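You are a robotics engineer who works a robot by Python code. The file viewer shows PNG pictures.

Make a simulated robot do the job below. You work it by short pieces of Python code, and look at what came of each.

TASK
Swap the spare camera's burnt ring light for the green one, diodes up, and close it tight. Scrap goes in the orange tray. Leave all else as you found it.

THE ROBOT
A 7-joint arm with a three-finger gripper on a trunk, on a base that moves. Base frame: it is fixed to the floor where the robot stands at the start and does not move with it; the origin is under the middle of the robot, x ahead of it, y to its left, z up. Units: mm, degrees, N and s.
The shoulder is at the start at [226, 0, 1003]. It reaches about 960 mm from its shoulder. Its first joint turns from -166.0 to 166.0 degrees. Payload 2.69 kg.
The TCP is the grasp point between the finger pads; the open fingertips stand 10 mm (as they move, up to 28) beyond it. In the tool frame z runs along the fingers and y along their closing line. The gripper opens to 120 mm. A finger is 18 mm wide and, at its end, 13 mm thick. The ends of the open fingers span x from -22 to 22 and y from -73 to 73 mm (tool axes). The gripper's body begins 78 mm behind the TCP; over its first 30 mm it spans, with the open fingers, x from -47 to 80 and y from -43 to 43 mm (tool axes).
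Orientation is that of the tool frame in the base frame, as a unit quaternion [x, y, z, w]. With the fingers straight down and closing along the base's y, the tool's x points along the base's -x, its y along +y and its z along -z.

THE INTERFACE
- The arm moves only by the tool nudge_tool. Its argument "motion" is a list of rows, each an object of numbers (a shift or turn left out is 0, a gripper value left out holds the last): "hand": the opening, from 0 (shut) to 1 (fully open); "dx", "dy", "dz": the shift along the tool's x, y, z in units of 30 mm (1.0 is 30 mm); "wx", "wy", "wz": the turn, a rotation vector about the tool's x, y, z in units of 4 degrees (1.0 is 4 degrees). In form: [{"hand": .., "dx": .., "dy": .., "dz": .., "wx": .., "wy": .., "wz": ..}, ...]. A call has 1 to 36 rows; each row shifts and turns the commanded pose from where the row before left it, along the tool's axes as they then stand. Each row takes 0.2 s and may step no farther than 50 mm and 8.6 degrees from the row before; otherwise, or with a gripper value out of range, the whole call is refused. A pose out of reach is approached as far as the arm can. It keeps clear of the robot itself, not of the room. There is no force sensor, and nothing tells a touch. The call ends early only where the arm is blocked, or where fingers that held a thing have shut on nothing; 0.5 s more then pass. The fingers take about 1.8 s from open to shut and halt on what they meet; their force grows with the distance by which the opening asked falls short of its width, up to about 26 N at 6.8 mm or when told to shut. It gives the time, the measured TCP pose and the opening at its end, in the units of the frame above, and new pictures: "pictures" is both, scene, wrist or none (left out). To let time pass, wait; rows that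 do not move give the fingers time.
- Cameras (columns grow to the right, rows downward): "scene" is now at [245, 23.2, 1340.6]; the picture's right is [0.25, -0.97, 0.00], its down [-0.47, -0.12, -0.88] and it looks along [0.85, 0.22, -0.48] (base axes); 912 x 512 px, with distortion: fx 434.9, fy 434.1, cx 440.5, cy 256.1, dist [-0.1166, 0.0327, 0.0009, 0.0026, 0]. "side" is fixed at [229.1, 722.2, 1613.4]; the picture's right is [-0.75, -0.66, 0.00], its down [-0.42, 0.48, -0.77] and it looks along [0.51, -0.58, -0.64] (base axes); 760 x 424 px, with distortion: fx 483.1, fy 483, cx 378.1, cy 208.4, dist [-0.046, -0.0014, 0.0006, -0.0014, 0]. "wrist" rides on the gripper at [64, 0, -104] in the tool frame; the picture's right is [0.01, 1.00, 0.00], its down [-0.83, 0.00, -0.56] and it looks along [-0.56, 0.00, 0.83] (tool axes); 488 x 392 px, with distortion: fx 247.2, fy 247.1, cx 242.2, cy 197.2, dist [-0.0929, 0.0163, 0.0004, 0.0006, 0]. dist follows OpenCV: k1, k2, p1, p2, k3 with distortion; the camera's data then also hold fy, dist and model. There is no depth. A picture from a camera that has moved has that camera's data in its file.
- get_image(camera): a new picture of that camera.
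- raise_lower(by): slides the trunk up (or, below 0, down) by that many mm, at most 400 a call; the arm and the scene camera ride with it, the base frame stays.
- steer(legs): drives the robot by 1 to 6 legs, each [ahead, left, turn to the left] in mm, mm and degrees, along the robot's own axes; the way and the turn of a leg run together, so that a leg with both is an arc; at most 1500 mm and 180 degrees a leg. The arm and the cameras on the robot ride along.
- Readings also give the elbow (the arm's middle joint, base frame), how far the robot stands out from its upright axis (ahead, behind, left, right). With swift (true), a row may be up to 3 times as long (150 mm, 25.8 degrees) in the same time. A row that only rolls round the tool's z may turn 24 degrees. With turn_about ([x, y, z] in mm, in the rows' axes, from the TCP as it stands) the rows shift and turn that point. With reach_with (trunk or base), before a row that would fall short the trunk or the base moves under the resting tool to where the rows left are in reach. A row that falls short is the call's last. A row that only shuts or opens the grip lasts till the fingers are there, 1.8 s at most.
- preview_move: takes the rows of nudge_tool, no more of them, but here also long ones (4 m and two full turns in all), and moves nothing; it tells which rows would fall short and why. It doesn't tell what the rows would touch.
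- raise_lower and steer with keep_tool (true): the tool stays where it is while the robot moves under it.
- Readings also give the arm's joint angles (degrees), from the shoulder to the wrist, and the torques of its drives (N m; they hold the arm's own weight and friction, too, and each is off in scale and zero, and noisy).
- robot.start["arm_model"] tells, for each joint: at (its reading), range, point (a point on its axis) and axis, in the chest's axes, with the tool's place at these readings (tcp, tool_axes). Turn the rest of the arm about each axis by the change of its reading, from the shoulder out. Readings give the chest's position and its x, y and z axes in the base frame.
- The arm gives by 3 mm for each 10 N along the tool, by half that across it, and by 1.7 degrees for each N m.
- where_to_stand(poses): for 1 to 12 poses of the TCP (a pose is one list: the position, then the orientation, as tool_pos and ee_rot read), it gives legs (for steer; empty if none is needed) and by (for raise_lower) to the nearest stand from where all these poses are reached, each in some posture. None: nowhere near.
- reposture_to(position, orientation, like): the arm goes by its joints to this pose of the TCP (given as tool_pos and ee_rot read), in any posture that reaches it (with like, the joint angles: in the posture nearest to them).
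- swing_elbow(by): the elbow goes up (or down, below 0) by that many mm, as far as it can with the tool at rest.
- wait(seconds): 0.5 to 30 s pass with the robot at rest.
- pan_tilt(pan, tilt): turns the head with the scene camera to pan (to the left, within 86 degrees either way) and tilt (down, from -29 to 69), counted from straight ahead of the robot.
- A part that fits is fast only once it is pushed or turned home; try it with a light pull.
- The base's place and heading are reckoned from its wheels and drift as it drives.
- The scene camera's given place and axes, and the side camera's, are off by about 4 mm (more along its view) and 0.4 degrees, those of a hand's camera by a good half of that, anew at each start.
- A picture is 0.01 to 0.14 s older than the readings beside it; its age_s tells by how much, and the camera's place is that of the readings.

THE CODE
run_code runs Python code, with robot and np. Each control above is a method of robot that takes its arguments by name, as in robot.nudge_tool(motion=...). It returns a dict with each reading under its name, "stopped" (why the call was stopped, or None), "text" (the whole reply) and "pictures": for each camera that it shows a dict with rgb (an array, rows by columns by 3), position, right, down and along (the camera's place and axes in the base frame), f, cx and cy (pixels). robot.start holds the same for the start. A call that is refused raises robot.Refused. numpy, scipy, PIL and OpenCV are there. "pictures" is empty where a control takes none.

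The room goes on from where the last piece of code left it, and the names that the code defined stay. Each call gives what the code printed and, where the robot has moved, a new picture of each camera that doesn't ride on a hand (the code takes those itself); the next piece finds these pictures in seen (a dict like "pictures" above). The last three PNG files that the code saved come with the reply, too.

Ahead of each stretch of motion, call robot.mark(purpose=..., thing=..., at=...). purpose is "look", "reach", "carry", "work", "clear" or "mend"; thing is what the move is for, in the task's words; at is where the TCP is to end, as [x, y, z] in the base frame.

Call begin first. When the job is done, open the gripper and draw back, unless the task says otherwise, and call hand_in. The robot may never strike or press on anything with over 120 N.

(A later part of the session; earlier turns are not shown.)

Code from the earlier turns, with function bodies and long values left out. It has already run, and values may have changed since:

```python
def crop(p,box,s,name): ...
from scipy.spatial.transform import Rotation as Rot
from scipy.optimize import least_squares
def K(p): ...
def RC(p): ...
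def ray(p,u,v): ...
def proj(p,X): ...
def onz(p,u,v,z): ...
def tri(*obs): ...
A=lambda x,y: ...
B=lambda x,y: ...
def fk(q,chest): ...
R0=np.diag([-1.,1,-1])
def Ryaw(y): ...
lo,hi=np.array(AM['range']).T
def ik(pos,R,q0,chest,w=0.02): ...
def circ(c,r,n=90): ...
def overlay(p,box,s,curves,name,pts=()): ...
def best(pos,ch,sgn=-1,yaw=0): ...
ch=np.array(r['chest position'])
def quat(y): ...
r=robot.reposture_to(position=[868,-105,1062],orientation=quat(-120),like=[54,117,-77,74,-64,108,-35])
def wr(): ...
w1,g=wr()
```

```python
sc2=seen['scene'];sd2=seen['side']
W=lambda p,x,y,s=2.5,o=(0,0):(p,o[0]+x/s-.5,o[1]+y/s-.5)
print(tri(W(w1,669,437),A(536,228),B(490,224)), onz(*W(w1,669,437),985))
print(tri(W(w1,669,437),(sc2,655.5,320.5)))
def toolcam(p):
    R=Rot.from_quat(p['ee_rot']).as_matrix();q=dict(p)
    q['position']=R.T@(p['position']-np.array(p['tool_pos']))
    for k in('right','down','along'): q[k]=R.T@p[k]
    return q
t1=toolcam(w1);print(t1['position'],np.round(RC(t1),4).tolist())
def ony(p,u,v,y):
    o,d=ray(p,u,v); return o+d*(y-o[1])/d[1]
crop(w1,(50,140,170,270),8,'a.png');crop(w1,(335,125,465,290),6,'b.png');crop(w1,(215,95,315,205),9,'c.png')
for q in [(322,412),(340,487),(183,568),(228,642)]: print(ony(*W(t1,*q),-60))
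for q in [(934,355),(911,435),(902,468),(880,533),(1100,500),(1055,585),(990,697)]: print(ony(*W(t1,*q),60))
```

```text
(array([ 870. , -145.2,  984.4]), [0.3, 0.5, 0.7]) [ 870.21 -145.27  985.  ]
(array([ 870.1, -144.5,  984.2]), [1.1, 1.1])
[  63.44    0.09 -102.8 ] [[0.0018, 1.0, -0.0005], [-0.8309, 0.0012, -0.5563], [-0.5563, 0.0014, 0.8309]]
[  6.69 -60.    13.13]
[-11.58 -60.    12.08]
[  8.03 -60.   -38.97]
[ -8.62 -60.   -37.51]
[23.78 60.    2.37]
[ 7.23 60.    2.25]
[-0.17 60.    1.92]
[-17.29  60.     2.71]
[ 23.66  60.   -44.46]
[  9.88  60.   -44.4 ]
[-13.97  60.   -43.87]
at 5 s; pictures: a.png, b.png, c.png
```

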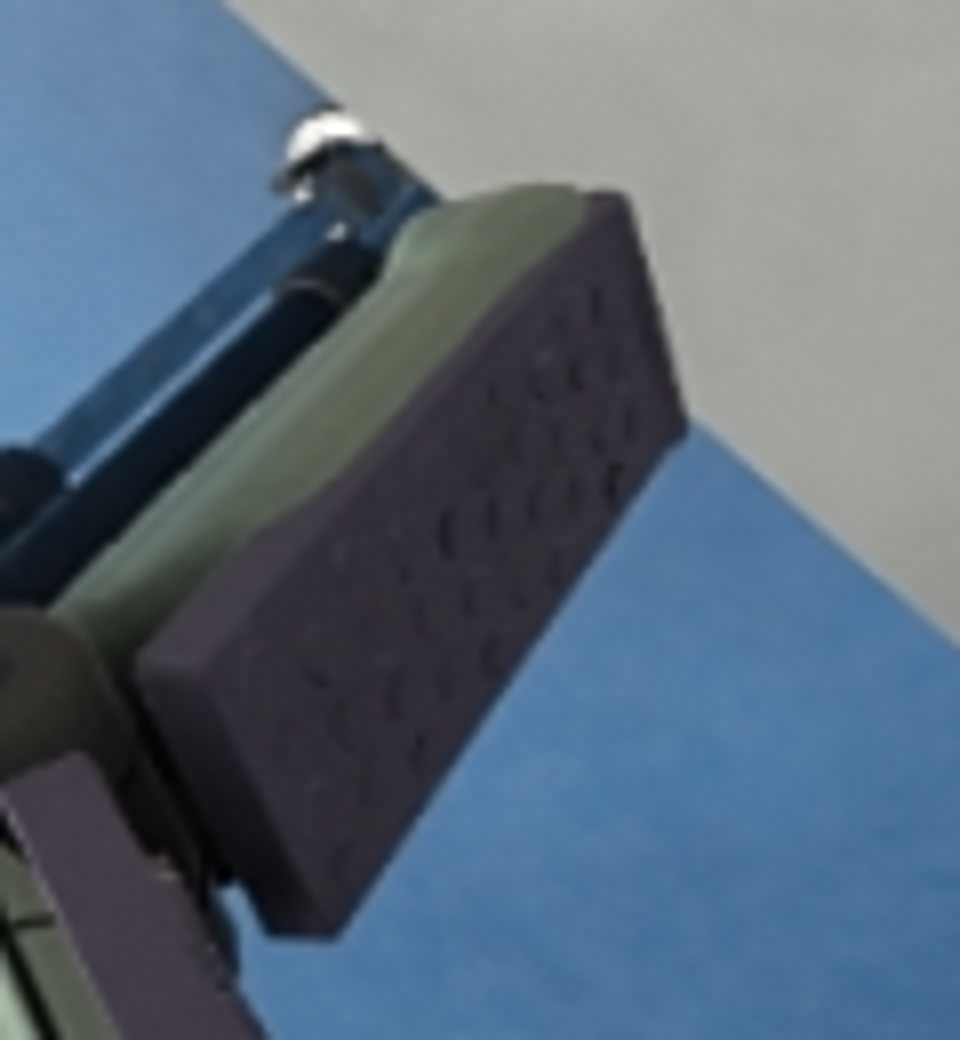

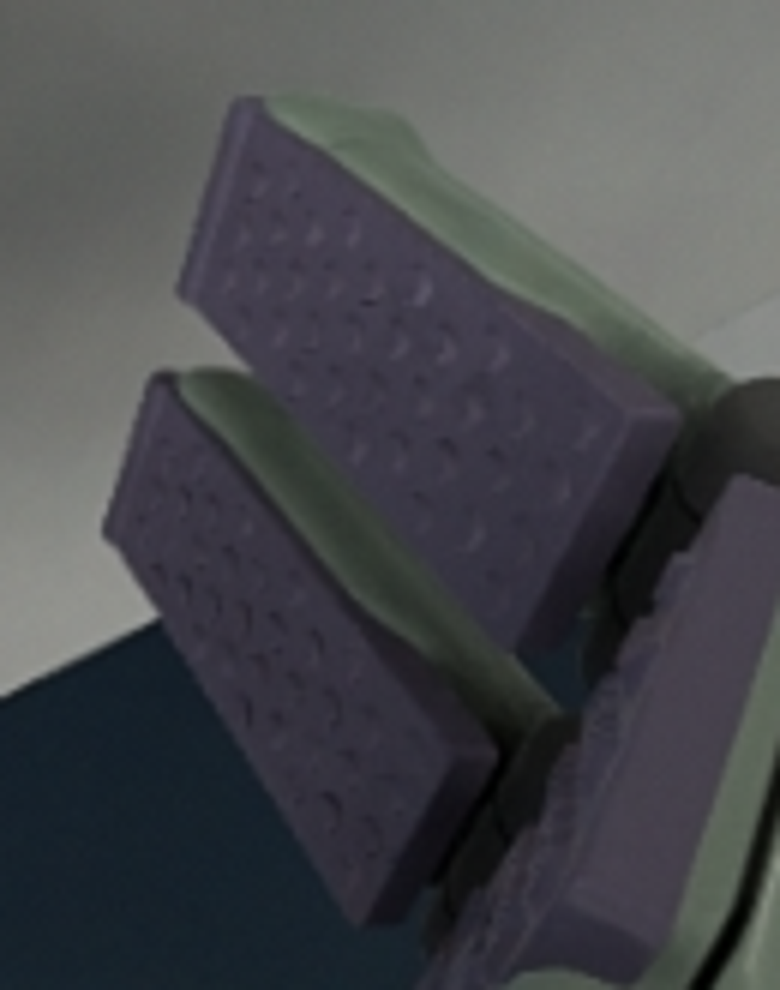

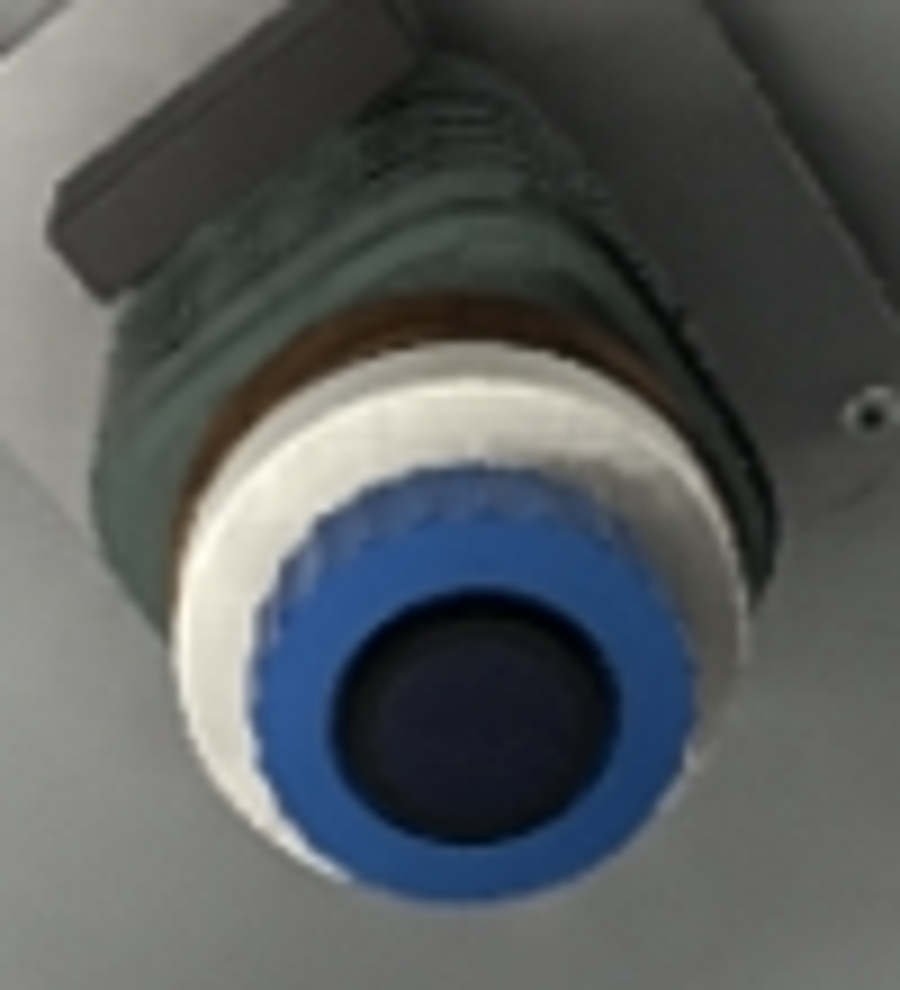

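```python
cmd={'p':np.array([868.,-105,1062]),'yaw':-120.,'hand':1.0}
def rows_from(poses,hands=None):
    rows=[];p=cmd['p'].copy();y=cmd['yaw']
    for i,(q,yy) in enumerate(poses):
        d=Ryaw(y).T@(np.array(q)-p)
        row={}
        for k,v in zip(('dx','dy','dz'),d/30):
            if abs(v)>1e-9: row[k]=float(v)
        if abs(yy-y)>1e-9: row['wz']=float(-(yy-y)/4)
        if hands is not None and hands[i] is not None: row['hand']=float(hands[i])
        if not row: row={'dx':0.0}
        rows.append(row);p=np.array(q,float);y=yy
    return rows
def plan(pts,yaw=None,v=35,w=8.4,rad=25,yawspan=(0,1),ramp=2):
    pts=[cmd['p'].copy()]+[np.array(a,float) for a in pts]
    path=[pts[0]]
    for i in range(1,len(pts)-1):
        a,b,c=pts[i-1],pts[i],pts[i+1]
        r1=min(rad,np.linalg.norm(b-a)*.5);r2=min(rad,np.linalg.norm(c-b)*.5)
        s=b+(a-b)/np.linalg.norm(a-b)*r1;e=b+(c-b)/np.linalg.norm(c-b)*r2
        path+=[(1-t)**2*s+2*t*(1-t)*b+t*t*e for t in np.linspace(0,1,12)]
    path.append(pts[-1]);path=np.array(path)
    S=np.r_[0,np.cumsum(np.linalg.norm(np.diff(path,axis=0),axis=1))]
    yaw=cmd['yaw'] if yaw is None else yaw
    for n in range(1,200):
        wts=np.array([min(1,(i+1)/(ramp+1),(n-i)/(ramp+1)) for i in range(n)]);f=np.cumsum(wts)/wts.sum()
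        ys=cmd['yaw']+(yaw-cmd['yaw'])*np.clip((f-yawspan[0])/(yawspan[1]-yawspan[0]),0,1)
        if np.diff(np.r_[0,f]).max()*S[-1]<=v and np.abs(np.diff(np.r_[cmd['yaw'],ys])).max()<=w: break
    return [(np.array([np.interp(a*S[-1],S,path[:,k]) for k in range(3)]),y) for a,y in zip(f,ys)]
LOG=[]
def yaw_of(q):
    R=Rot.from_quat(q).as_matrix()@R0.T; return np.degrees(np.arctan2(R[1,0],R[0,0]))
def send(rows,endp,endyaw,hand=None,show=True):
    global last,wl
    for i in range(0,len(rows),36):
        last=robot.nudge_tool(motion=rows[i:i+36])
        if last['stopped']: print('STOPPED',last['text']);break
    cmd['p']=np.array(endp,float);cmd['yaw']=endyaw
    if hand is not None: cmd['hand']=hand
    wl=wr()[0];wl.update(tool_pos=last['tool_pos'],ee_rot=last['ee_rot'],cp=cmd['p'].copy(),cyaw=cmd['yaw'],opening=last['opening'],tq=last['joint torques'],q=last['joint angles'],chest=last['chest position']);LOG.append(wl)
    if show: print('#%d'%(len(LOG)-1),'t',last['time'],'cmd',cmd['p'],round(cmd['yaw'],1),'| read',last['tool_pos'],round(yaw_of(last['ee_rot']),1),last['ee_rot'],'open',last['opening'],'\n   q',last['joint angles'],'tq',last['joint torques'],'chest',last['chest position'],'camtcp',wl['position']-Rot.from_quat(last['ee_rot']).apply([64,0,-104]))
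    return last
def go(pts,yaw=None,hand=None,handfrom=0,**k):
    ps=plan(pts,yaw,**k);hs=[None]*len(ps)
    if hand is not None: hs[min(handfrom,len(ps)-1)]=hand
    return send(rows_from(ps,hs),ps[-1][0],ps[-1][1],hand)
def grip(h): return send([{'hand':float(h)}],cmd['p'],cmd['yaw'],h)
w1.update(cp=cmd['p'].copy(),cyaw=-120.,opening=119.8);LOG.append(w1)
ps=plan([(870,-145,1030)],-318); print(len(ps)); print(robot.preview_move(motion=rows_from(ps))['text'])
```

```text
26
every row is in reach
at 5 s; pictures: scene, side
```

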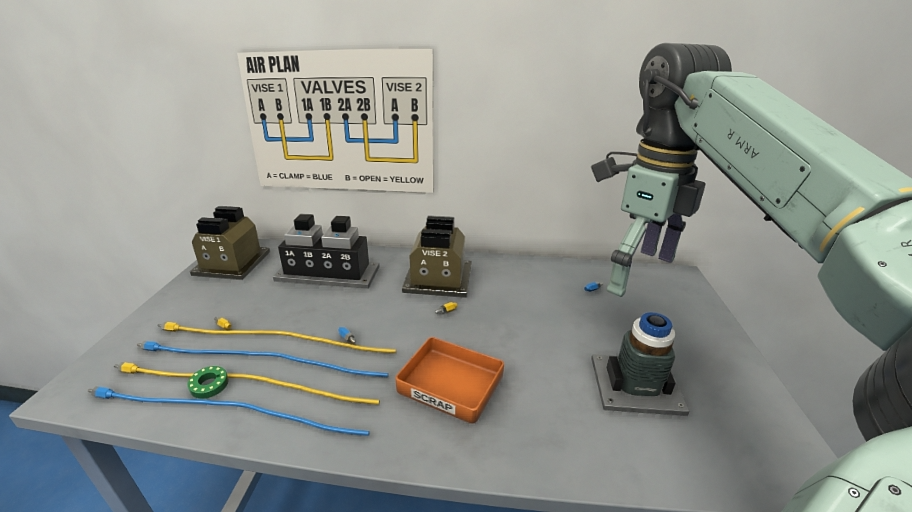

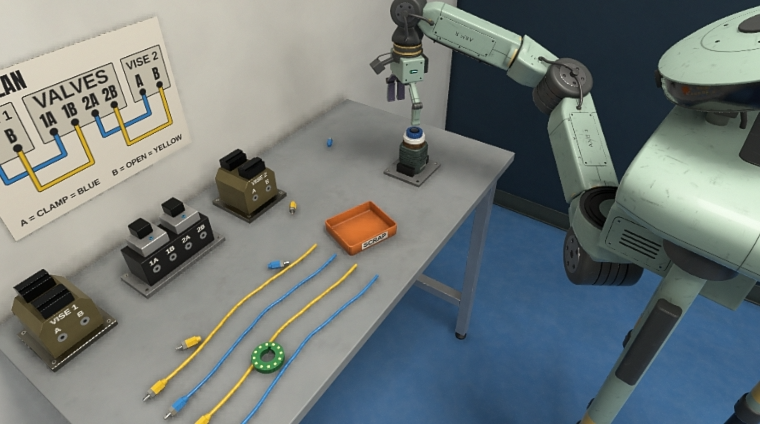

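```python
robot.mark(purpose='reach',thing="the spare camera's blue lock ring",at=[870,-145,1002])
go([(870,-145,1026)],-318,hand=0.5,handfrom=8)
crop(wl,(0,0,488,392),2.5,'a.png')
```

```text
#1 t 10.4 cmd [ 870. -145. 1026.] -318.0 | read [870.0, -145.5, 1026.5] 41.8 [-0.357, 0.934, -0.001, 0.001] open 59.5 
   q [55.9, 118.4, -86.0, 73.3, -63.5, 101.3, 159.2] tq [-0.01, 19.54, 6.65, -3.9, -0.02, -0.1, -0.02] chest [224.4, 0.2, 1003.4] camtcp [ 870.65 -145.63 1025.57]
at 10 s; pictures: scene, side, a.png
```

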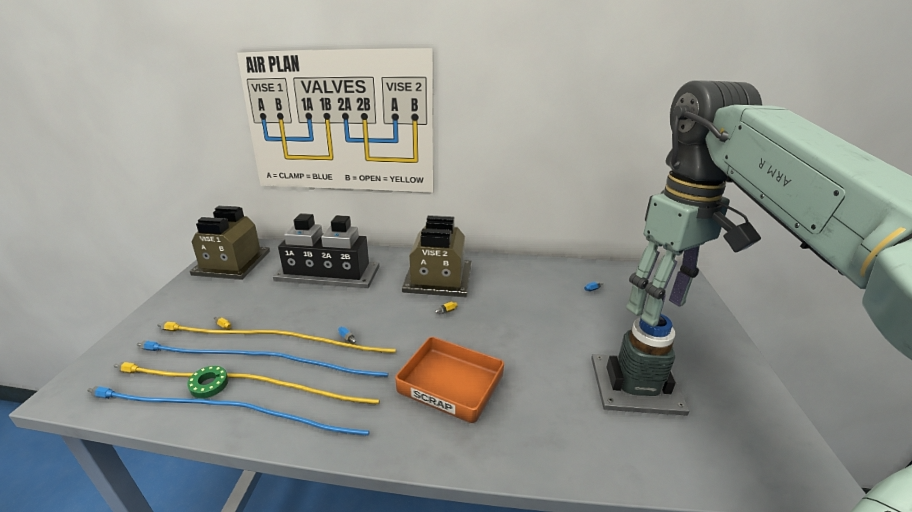

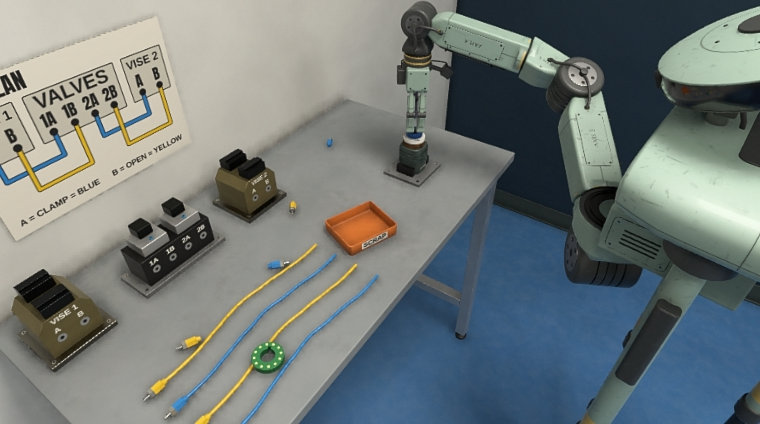

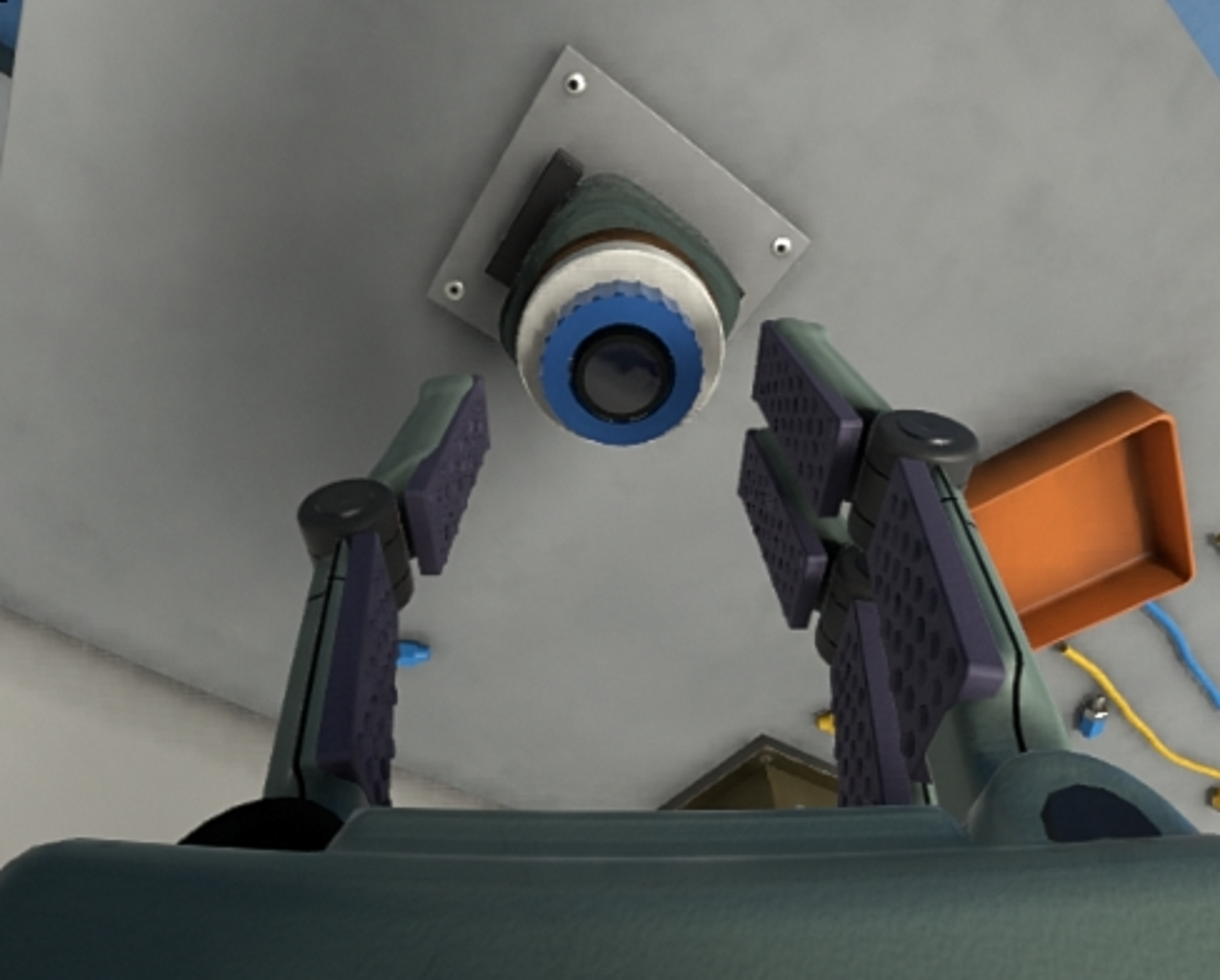

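```python
w2=wl
crop(w2,(155,115,355,265),6,'a.png');crop(w2,(160,10,335,185),6,'b.png');crop(w1,(185,50,335,200),7,'c.png')
```

```text
at 10 s; pictures: a.png, b.png, c.png
```

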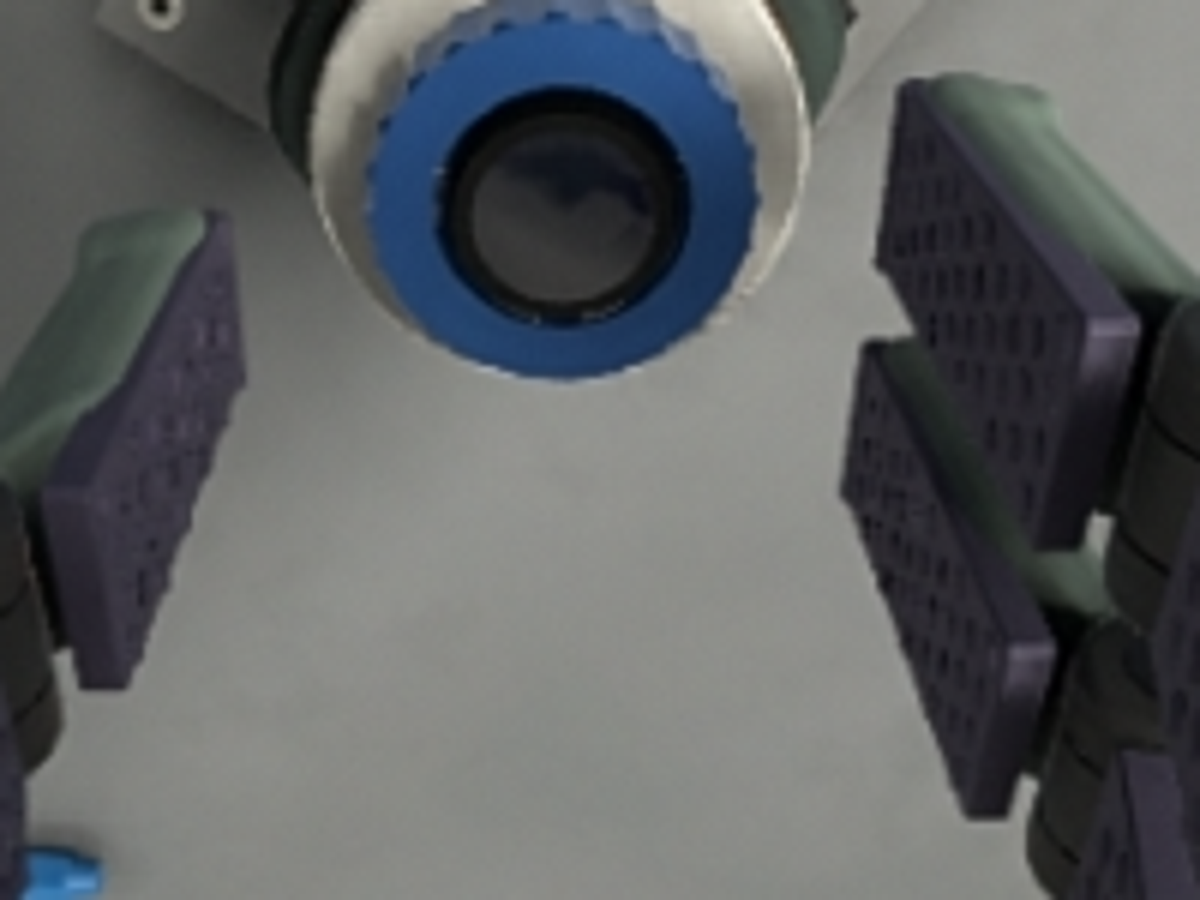

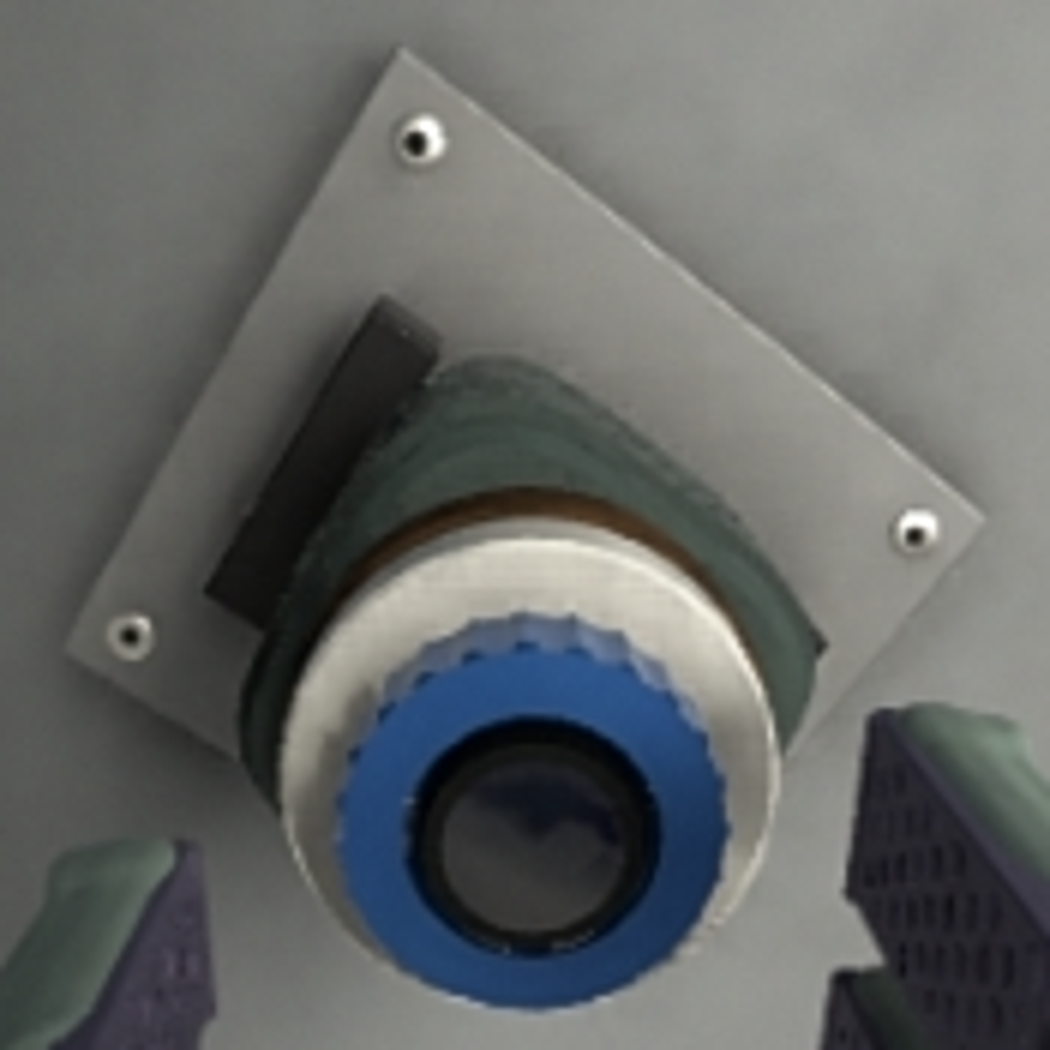

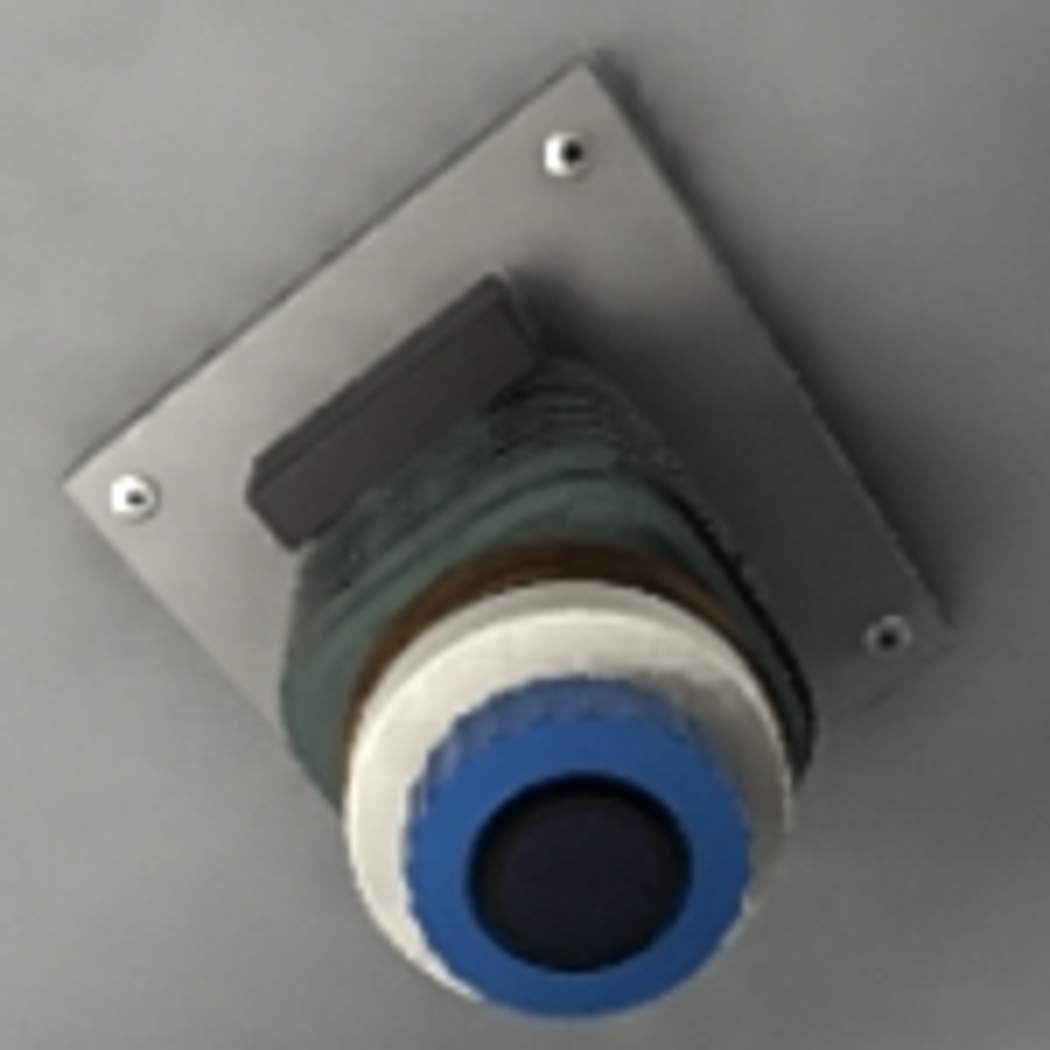

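```python
px=lambda x,y,s,o:np.array([o[0]+x/s-.5,o[1]+y/s-.5])
Rc0=RC(t1)
def camtool(e):
    R=Rot.from_rotvec(np.radians(e[3:6])).as_matrix()@Rc0.T
    q={k:w1[k] for k in('f','fy','cx','cy','dist')};q.update(position=np.array([64,0,-104.])+e[:3],right=R[:,0],down=R[:,1],along=R[:,2]);return q
def camworld(p,e,d=np.zeros(6)):
    q=camtool(e);R=Rot.from_rotvec(np.radians(d[3:])).as_matrix()@Ryaw(p['cyaw'])
    q['position']=p['cp']+d[:3]+R@q['position']
    for k in('right','down','along'): q[k]=R@q[k]
    q['rgb']=p['rgb'];return q
SG={1:(-1,1),2:(-1,-1),3:(1,1),4:(1,-1)}
scr=[(w1,{1:px(133,497,7,(185,50)),3:px(569,153,7,(185,50)),4:px(886,637,7,(185,50))}),
     (w2,{2:px(418,142,6,(160,10)),1:px(915,533,6,(160,10)),4:px(130,635,6,(160,10))})]
from scipy.ndimage import map_coordinates
def edge_pts(p,c,r,fn,angs,dr=2.5,sign=1):
    img=fn(p['rgb'].astype(float));out=[]
    rr=np.linspace(r-dr,r+dr,61)
    for a in np.radians(angs):
        X=np.c_[c[0]+rr*np.cos(a),c[1]+rr*np.sin(a),np.full(len(rr),c[2])];uv=proj(p,X)
        v=map_coordinates(img,[uv[:,1],uv[:,0]],order=3);g=np.gradient(v)*sign
        i=np.argmax(g);m=(g>g[i]*.5)&(abs(np.arange(61)-i)<12)
        if g[i]>0: out.append((uv[m]*g[m,None]).sum(0)/g[m].sum())
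    return np.array(out)
blue=lambda a:a[...,2]
bore=[]
for p,c in((w1,px(580,871,7,(185,50))),(w2,px(535,837,6,(160,10)))):
    q=camworld(p,np.zeros(6));C=onz(q,*c,985);bore.append(edge_pts(q,C,13.3,blue,np.arange(0,360,15)))
fing=[(119.8,[((9,-1),px(630,193,8,(50,140))),((-9,-1),px(690,425,8,(50,140))),((22,1),px(232,98,6,(335,125))),((4,1),px(176,294,6,(335,125))),((-4,1),px(150,373,6,(335,125))),((-22,1),px(101,532,6,(335,125)))]),
      (59.5,[((9,-1),px(229,211,6,(155,115))),((-9,-1),px(247,380,6,(155,115))),((22,1),px(899,80,6,(155,115))),((4,1),px(874,264,6,(155,115))),((-4,1),px(862,340,6,(155,115))),((-22,1),px(839,495,6,(155,115)))])]
def screw(g,k):
    a=np.radians(g[2]);sx,sy=SG[k][0]*g[3],SG[k][1]*g[4]
    return np.array([g[0]+sx*np.cos(a)-sy*np.sin(a),g[1]+sx*np.sin(a)+sy*np.cos(a),g[5]])
def res(x):
    e=x[:6];g=x[6:12];zt,rb=x[12:14];tips=x[14:16];ins=x[16];ds=x[17:].reshape(-1,6);o=[e[:3]/2.5,e[3:]/.3,[ins/1.0]]
    for (p,S),d,b in zip(scr,ds,bore):
        q=camworld(p,e,d);o+=[d[:3]/.4,d[3:]/.1]
        for k,uv in S.items(): o.append((proj(q,screw(g,k))[0]-uv)/.3)
        o.append([(np.linalg.norm(onz(q,*uv,zt)[:2]-g[:2])-rb)/.4 for uv in b])
    q=camtool(e)
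    for (op,F),tz in zip(fing,tips):
        for (fx,s),uv in F: o.append((proj(q,[fx,s*(op/2+ins),tz])[0]-uv)/.5)
    return np.concatenate(o)
x0=np.r_[np.zeros(6),870,-145,7,47,47,870,985,13.3,10,25,0,np.zeros(12)]
s=least_squares(res,x0);x=s.x;sdv=np.sqrt(np.diag(np.linalg.inv(s.jac.T@s.jac)))
print('e',x[:6],sdv[:6]);print('g',x[6:12],sdv[6:12]);print(x[12:17],sdv[12:17]);print(x[17:]);print(s.cost,s.fun[-24:]*.5)
E=x[:6].copy();G=x[6:12].copy()
```

```text
e [-1.04 -3.67  0.03 -0.21  0.12 -0.39] [0.45 0.33 2.5  0.1  0.2  0.11]
g [ 867.11 -145.15    7.74   45.18   50.09  871.65] [0.32 0.33 0.17 0.44 0.46 3.72]
[984.74  13.36   7.37  24.42   0.56] [2.74 0.09 2.56 2.62 0.21]
[ 0.37 -0.21  0.01 -0.04 -0.09  0.01 -0.37  0.21 -0.01 -0.    0.01  0.01]
15.938051283401855 [-0.24 -0.29  0.11  0.65  0.04 -0.15 -0.37 -0.02 -0.03 -0.06 -0.18  0.07 -0.1   0.07 -0.14  0.13  0.08 -0.03 -0.13  0.15  0.06 -0.06  0.11 -0.34]
at 10 s; pictures: none, as the robot has not moved
```

```python
s=least_squares(lambda x:np.r_[res(x),(x[14]-9.8)/.2],x0);x=s.x
E=x[:6].copy();G=x[6:12].copy();print(E,G,x[12:17]);D1,D2=x[17:].reshape(2,6)
q1=camworld(w1,E,D1);q2=camworld(w2,E,D2)
cx,cy=G[:2];zt=x[12]
cur=[circ((cx,cy,zt),21),circ((cx,cy,zt),13.36),circ((cx,cy,zt-12),21),circ((cx,cy,zt-12),29),circ((cx,cy,zt-24),29),circ((cx,cy,zt-38),29)]
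overlay(q1,(220,110,315,205),10,cur,'a.png');overlay(q2,(195,80,305,190),9,cur,'b.png')
```

```text
[-1.04 -3.67  2.34 -0.21  0.14 -0.39] [ 867.11 -145.15    7.74   45.24   50.15  868.96] [982.27  13.37   9.79  26.86   0.59]
at 10 s; pictures: a.png, b.png
```

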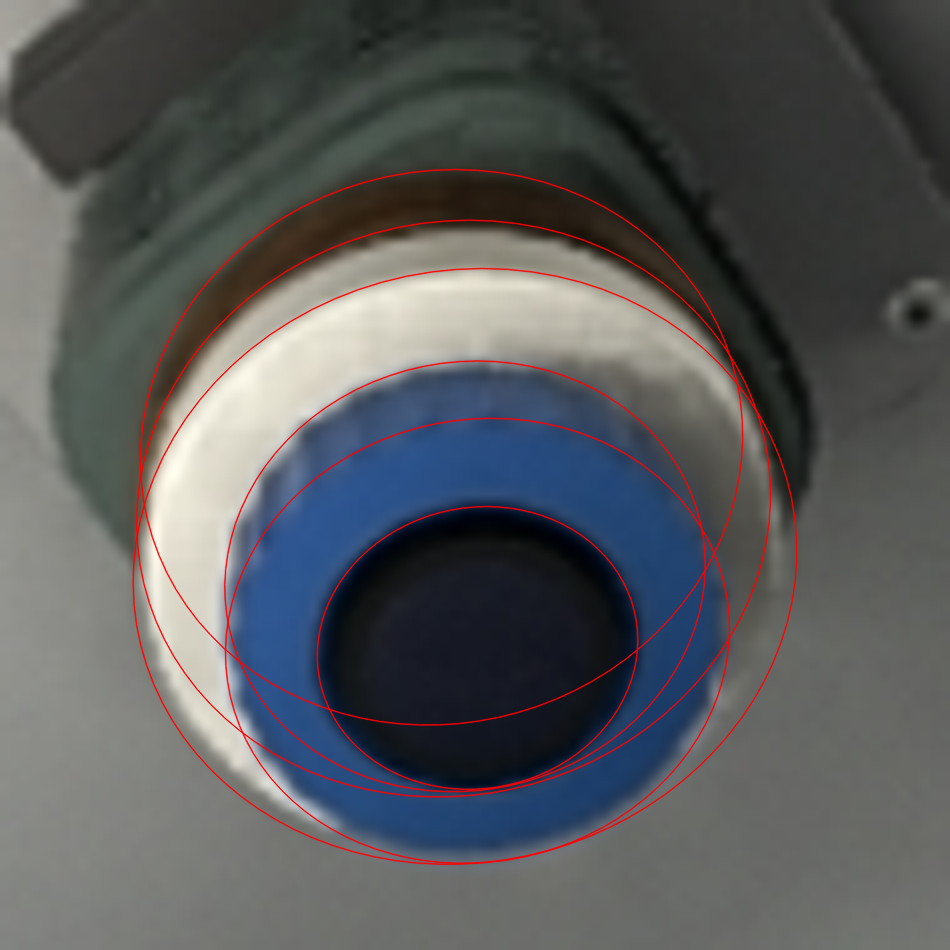

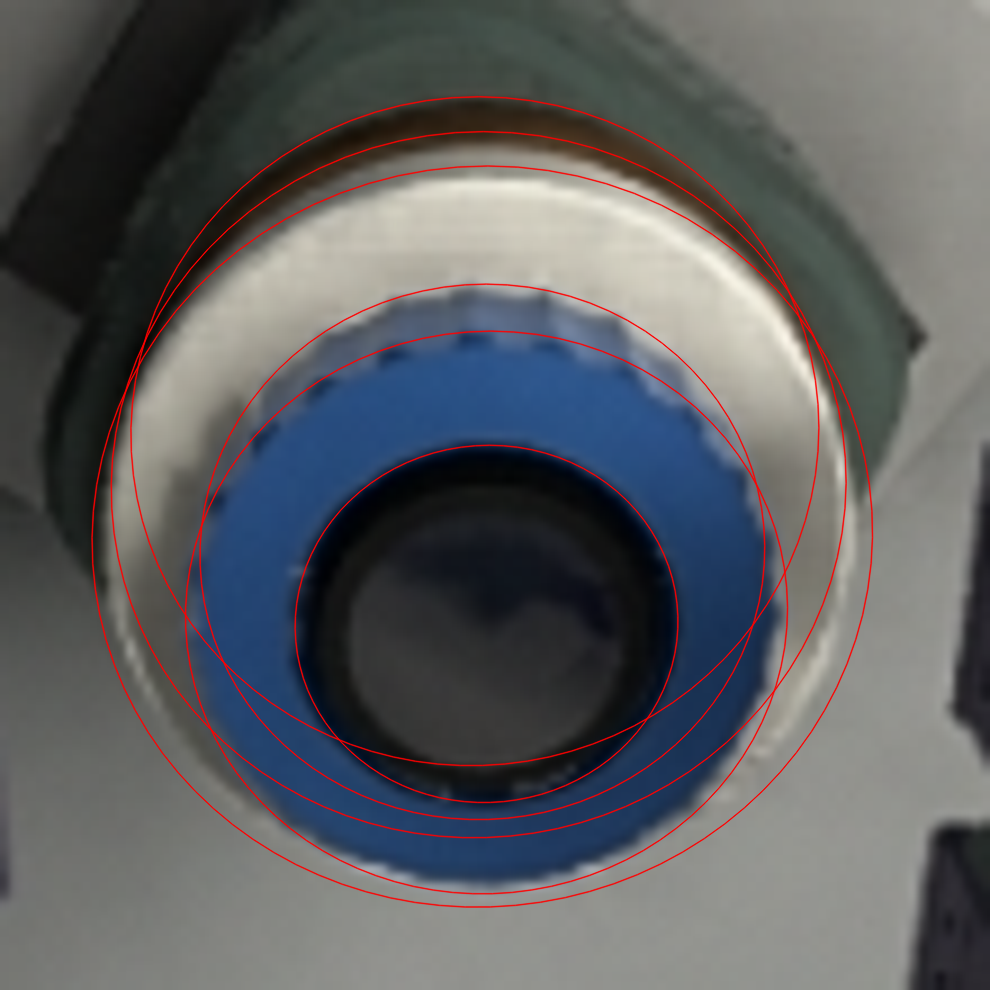

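```python
robot.mark(purpose='reach',thing="the spare camera's blue lock ring",at=[867,-145,1000.5])
go([(867.0,-145.1,1010),(867.0,-145.1,1000.5)],v=10,rad=5)
def show(p=None,cur=(),box=(165,70,345,230),s=6,name='a.png',pts=(),d=np.zeros(6)):
    p=wl if p is None else p
    overlay(camworld(p,E,d),box,s,cur,name,pts)
show(cur=[circ((cx,cy,zt),13.36)])
```

```text
#2 t 11.5 cmd [ 867.  -145.1 1000.5] -318.0 | read [866.9, -145.1, 1001.3] 41.9 [-0.358, 0.934, -0.002, 0.0] open 59.5 
   q [57.4, 116.8, -86.8, 77.0, -64.4, 98.6, 160.5] tq [0.25, 19.38, 7.0, -3.87, 0.0, -0.08, 0.04] chest [224.5, 0.1, 1003.4] camtcp [ 868.85 -146.51 1000.01]
at 12 s; pictures: scene, side, a.png
```

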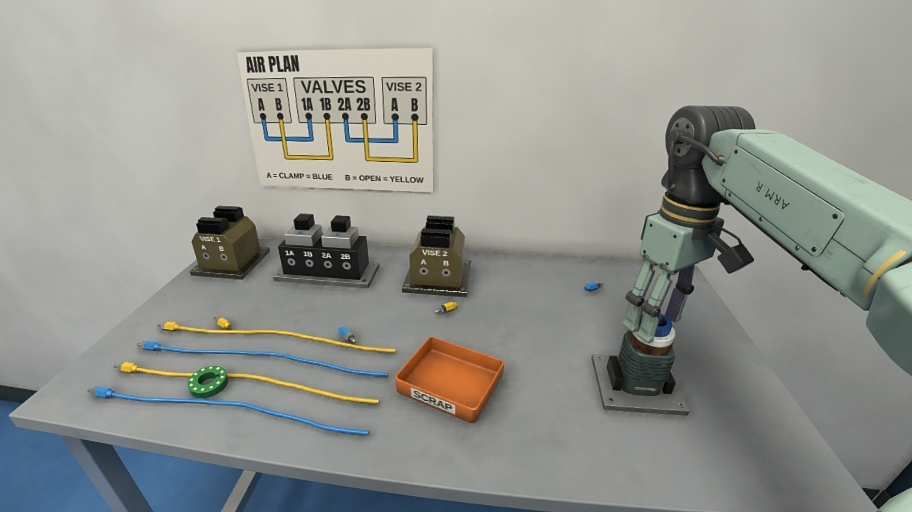

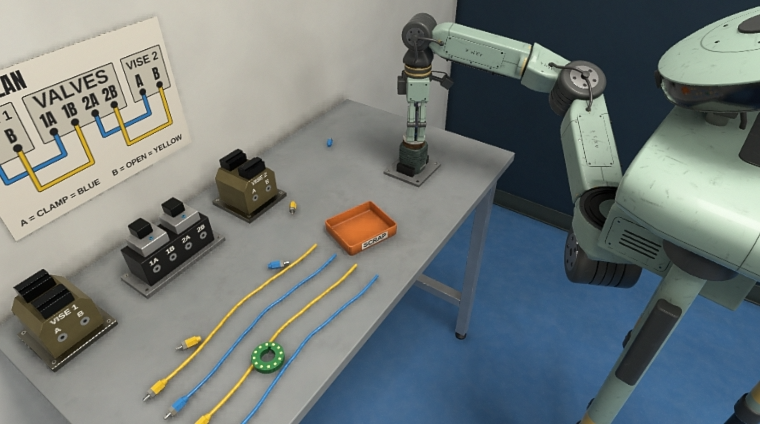

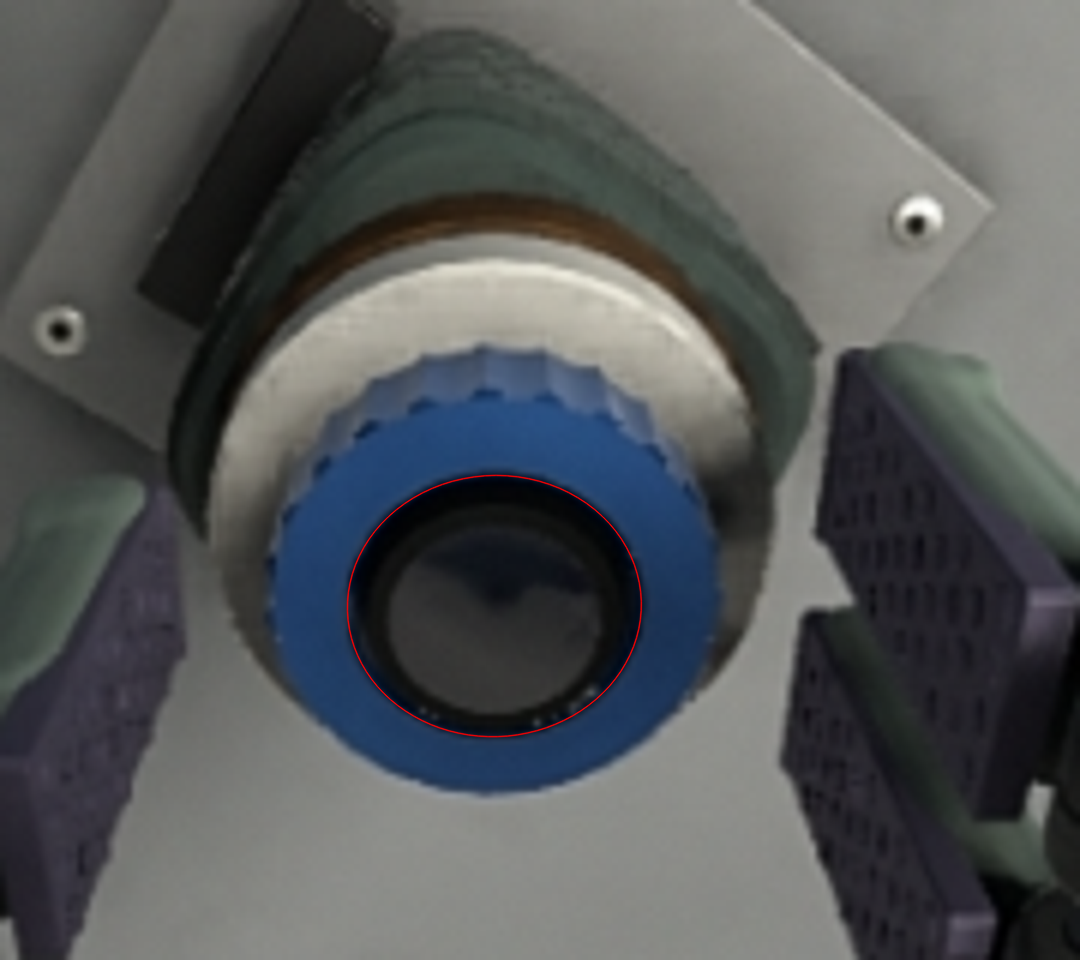

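```python
grip(0.25); wg=wl
show(cur=[circ((cx,cy,zt),13.36)],name='a.png')
robot.mark(purpose='work',thing="unscrew the spare camera's blue lock ring",at=[867,-145,1003])
go([(867.0,-145.1,1001.3)],-198)
show(cur=[circ((cx,cy,zt),13.36)],name='b.png')
```

```text
#3 t 12.5 cmd [ 867.  -145.1 1000.5] -318.0 | read [866.9, -145.6, 1001.4] 42.2 [-0.36, 0.933, -0.001, 0.001] open 40.6 
   q [57.4, 116.8, -86.8, 77.0, -64.4, 98.6, 160.3] tq [-0.63, 19.35, 7.11, -3.61, 0.24, 0.0, 0.06] chest [224.5, 0.1, 1003.4] camtcp [ 867.28 -145.53 1000.37]
#4 t 16.3 cmd [ 867.  -145.1 1001.3] -198.0 | read [868.5, -145.1, 1000.9] 162.1 [0.988, -0.156, 0.002, 0.0] open 40.0 
   q [56.0, 108.8, -77.0, 76.8, -74.0, 106.1, 43.2] tq [0.71, 20.33, 7.32, -2.54, 0.06, 0.75, 0.01] chest [224.7, 0.2, 1003.3] camtcp [ 868.82 -145.45  999.15]
at 16 s; pictures: scene, side, a.png, b.png
```

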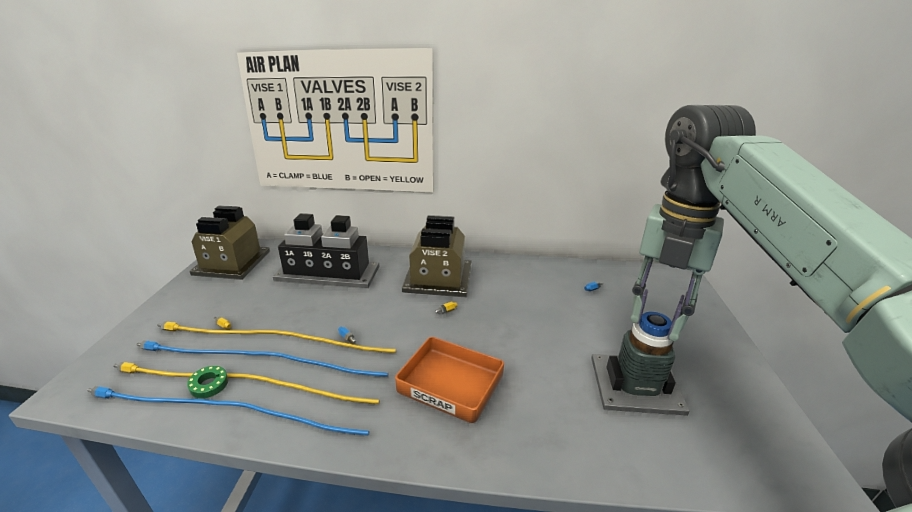

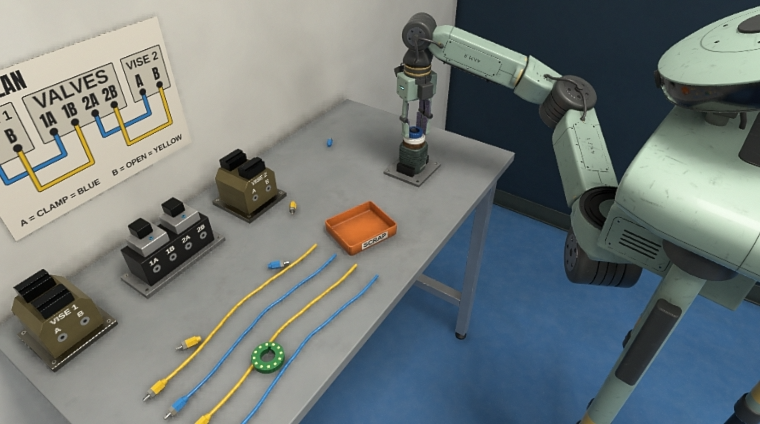

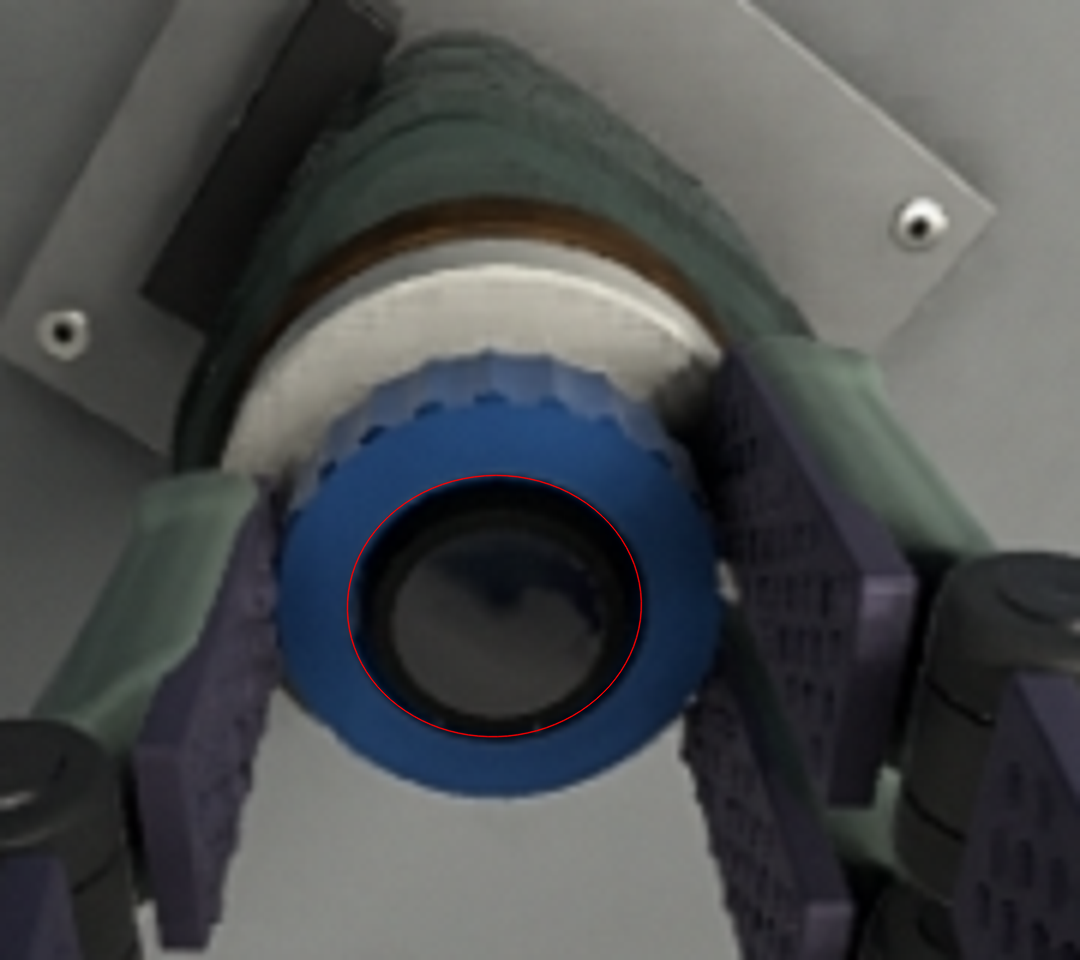

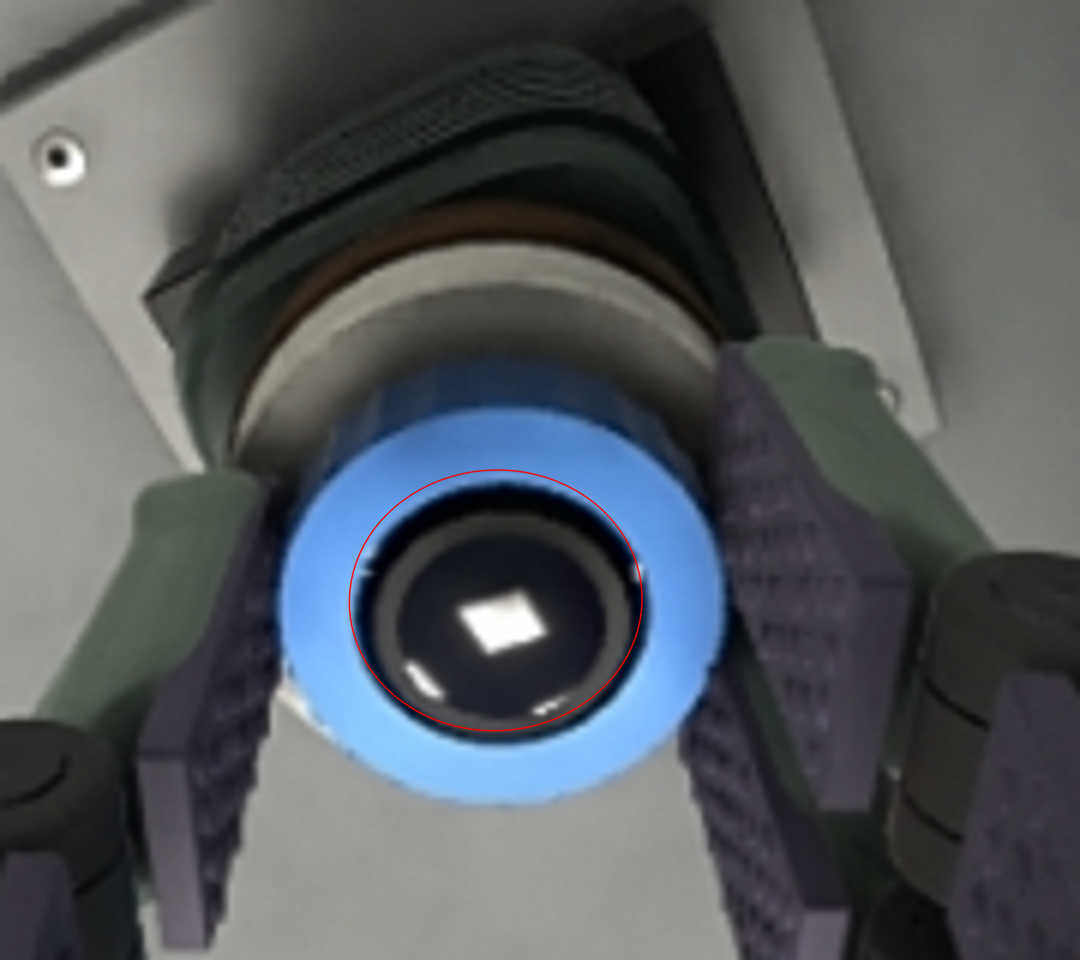

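```python
scA=seen['scene']
robot.mark(purpose='work',thing="unscrew the spare camera's blue lock ring",at=[867.2,-145.1,1004])
go([(867.2,-145.1,1003.8)],10)
show(cur=[circ((cx,cy,zt+3),13.36)],name='b.png')
```

```text
#5 t 21.9 cmd [ 867.2 -145.1 1003.8] 10.0 | read [865.5, -146.9, 1002.5] 10.0 [-0.087, 0.996, -0.001, -0.001] open 40.0 
   q [55.4, 106.3, -73.7, 76.7, -77.1, 109.3, -164.0] tq [-0.83, 21.91, 9.41, -2.62, -0.32, -1.03, -0.03] chest [225.8, 0.2, 1001.5] camtcp [ 867.84 -145.73 1001.36]
at 22 s; pictures: scene, side, b.png
```

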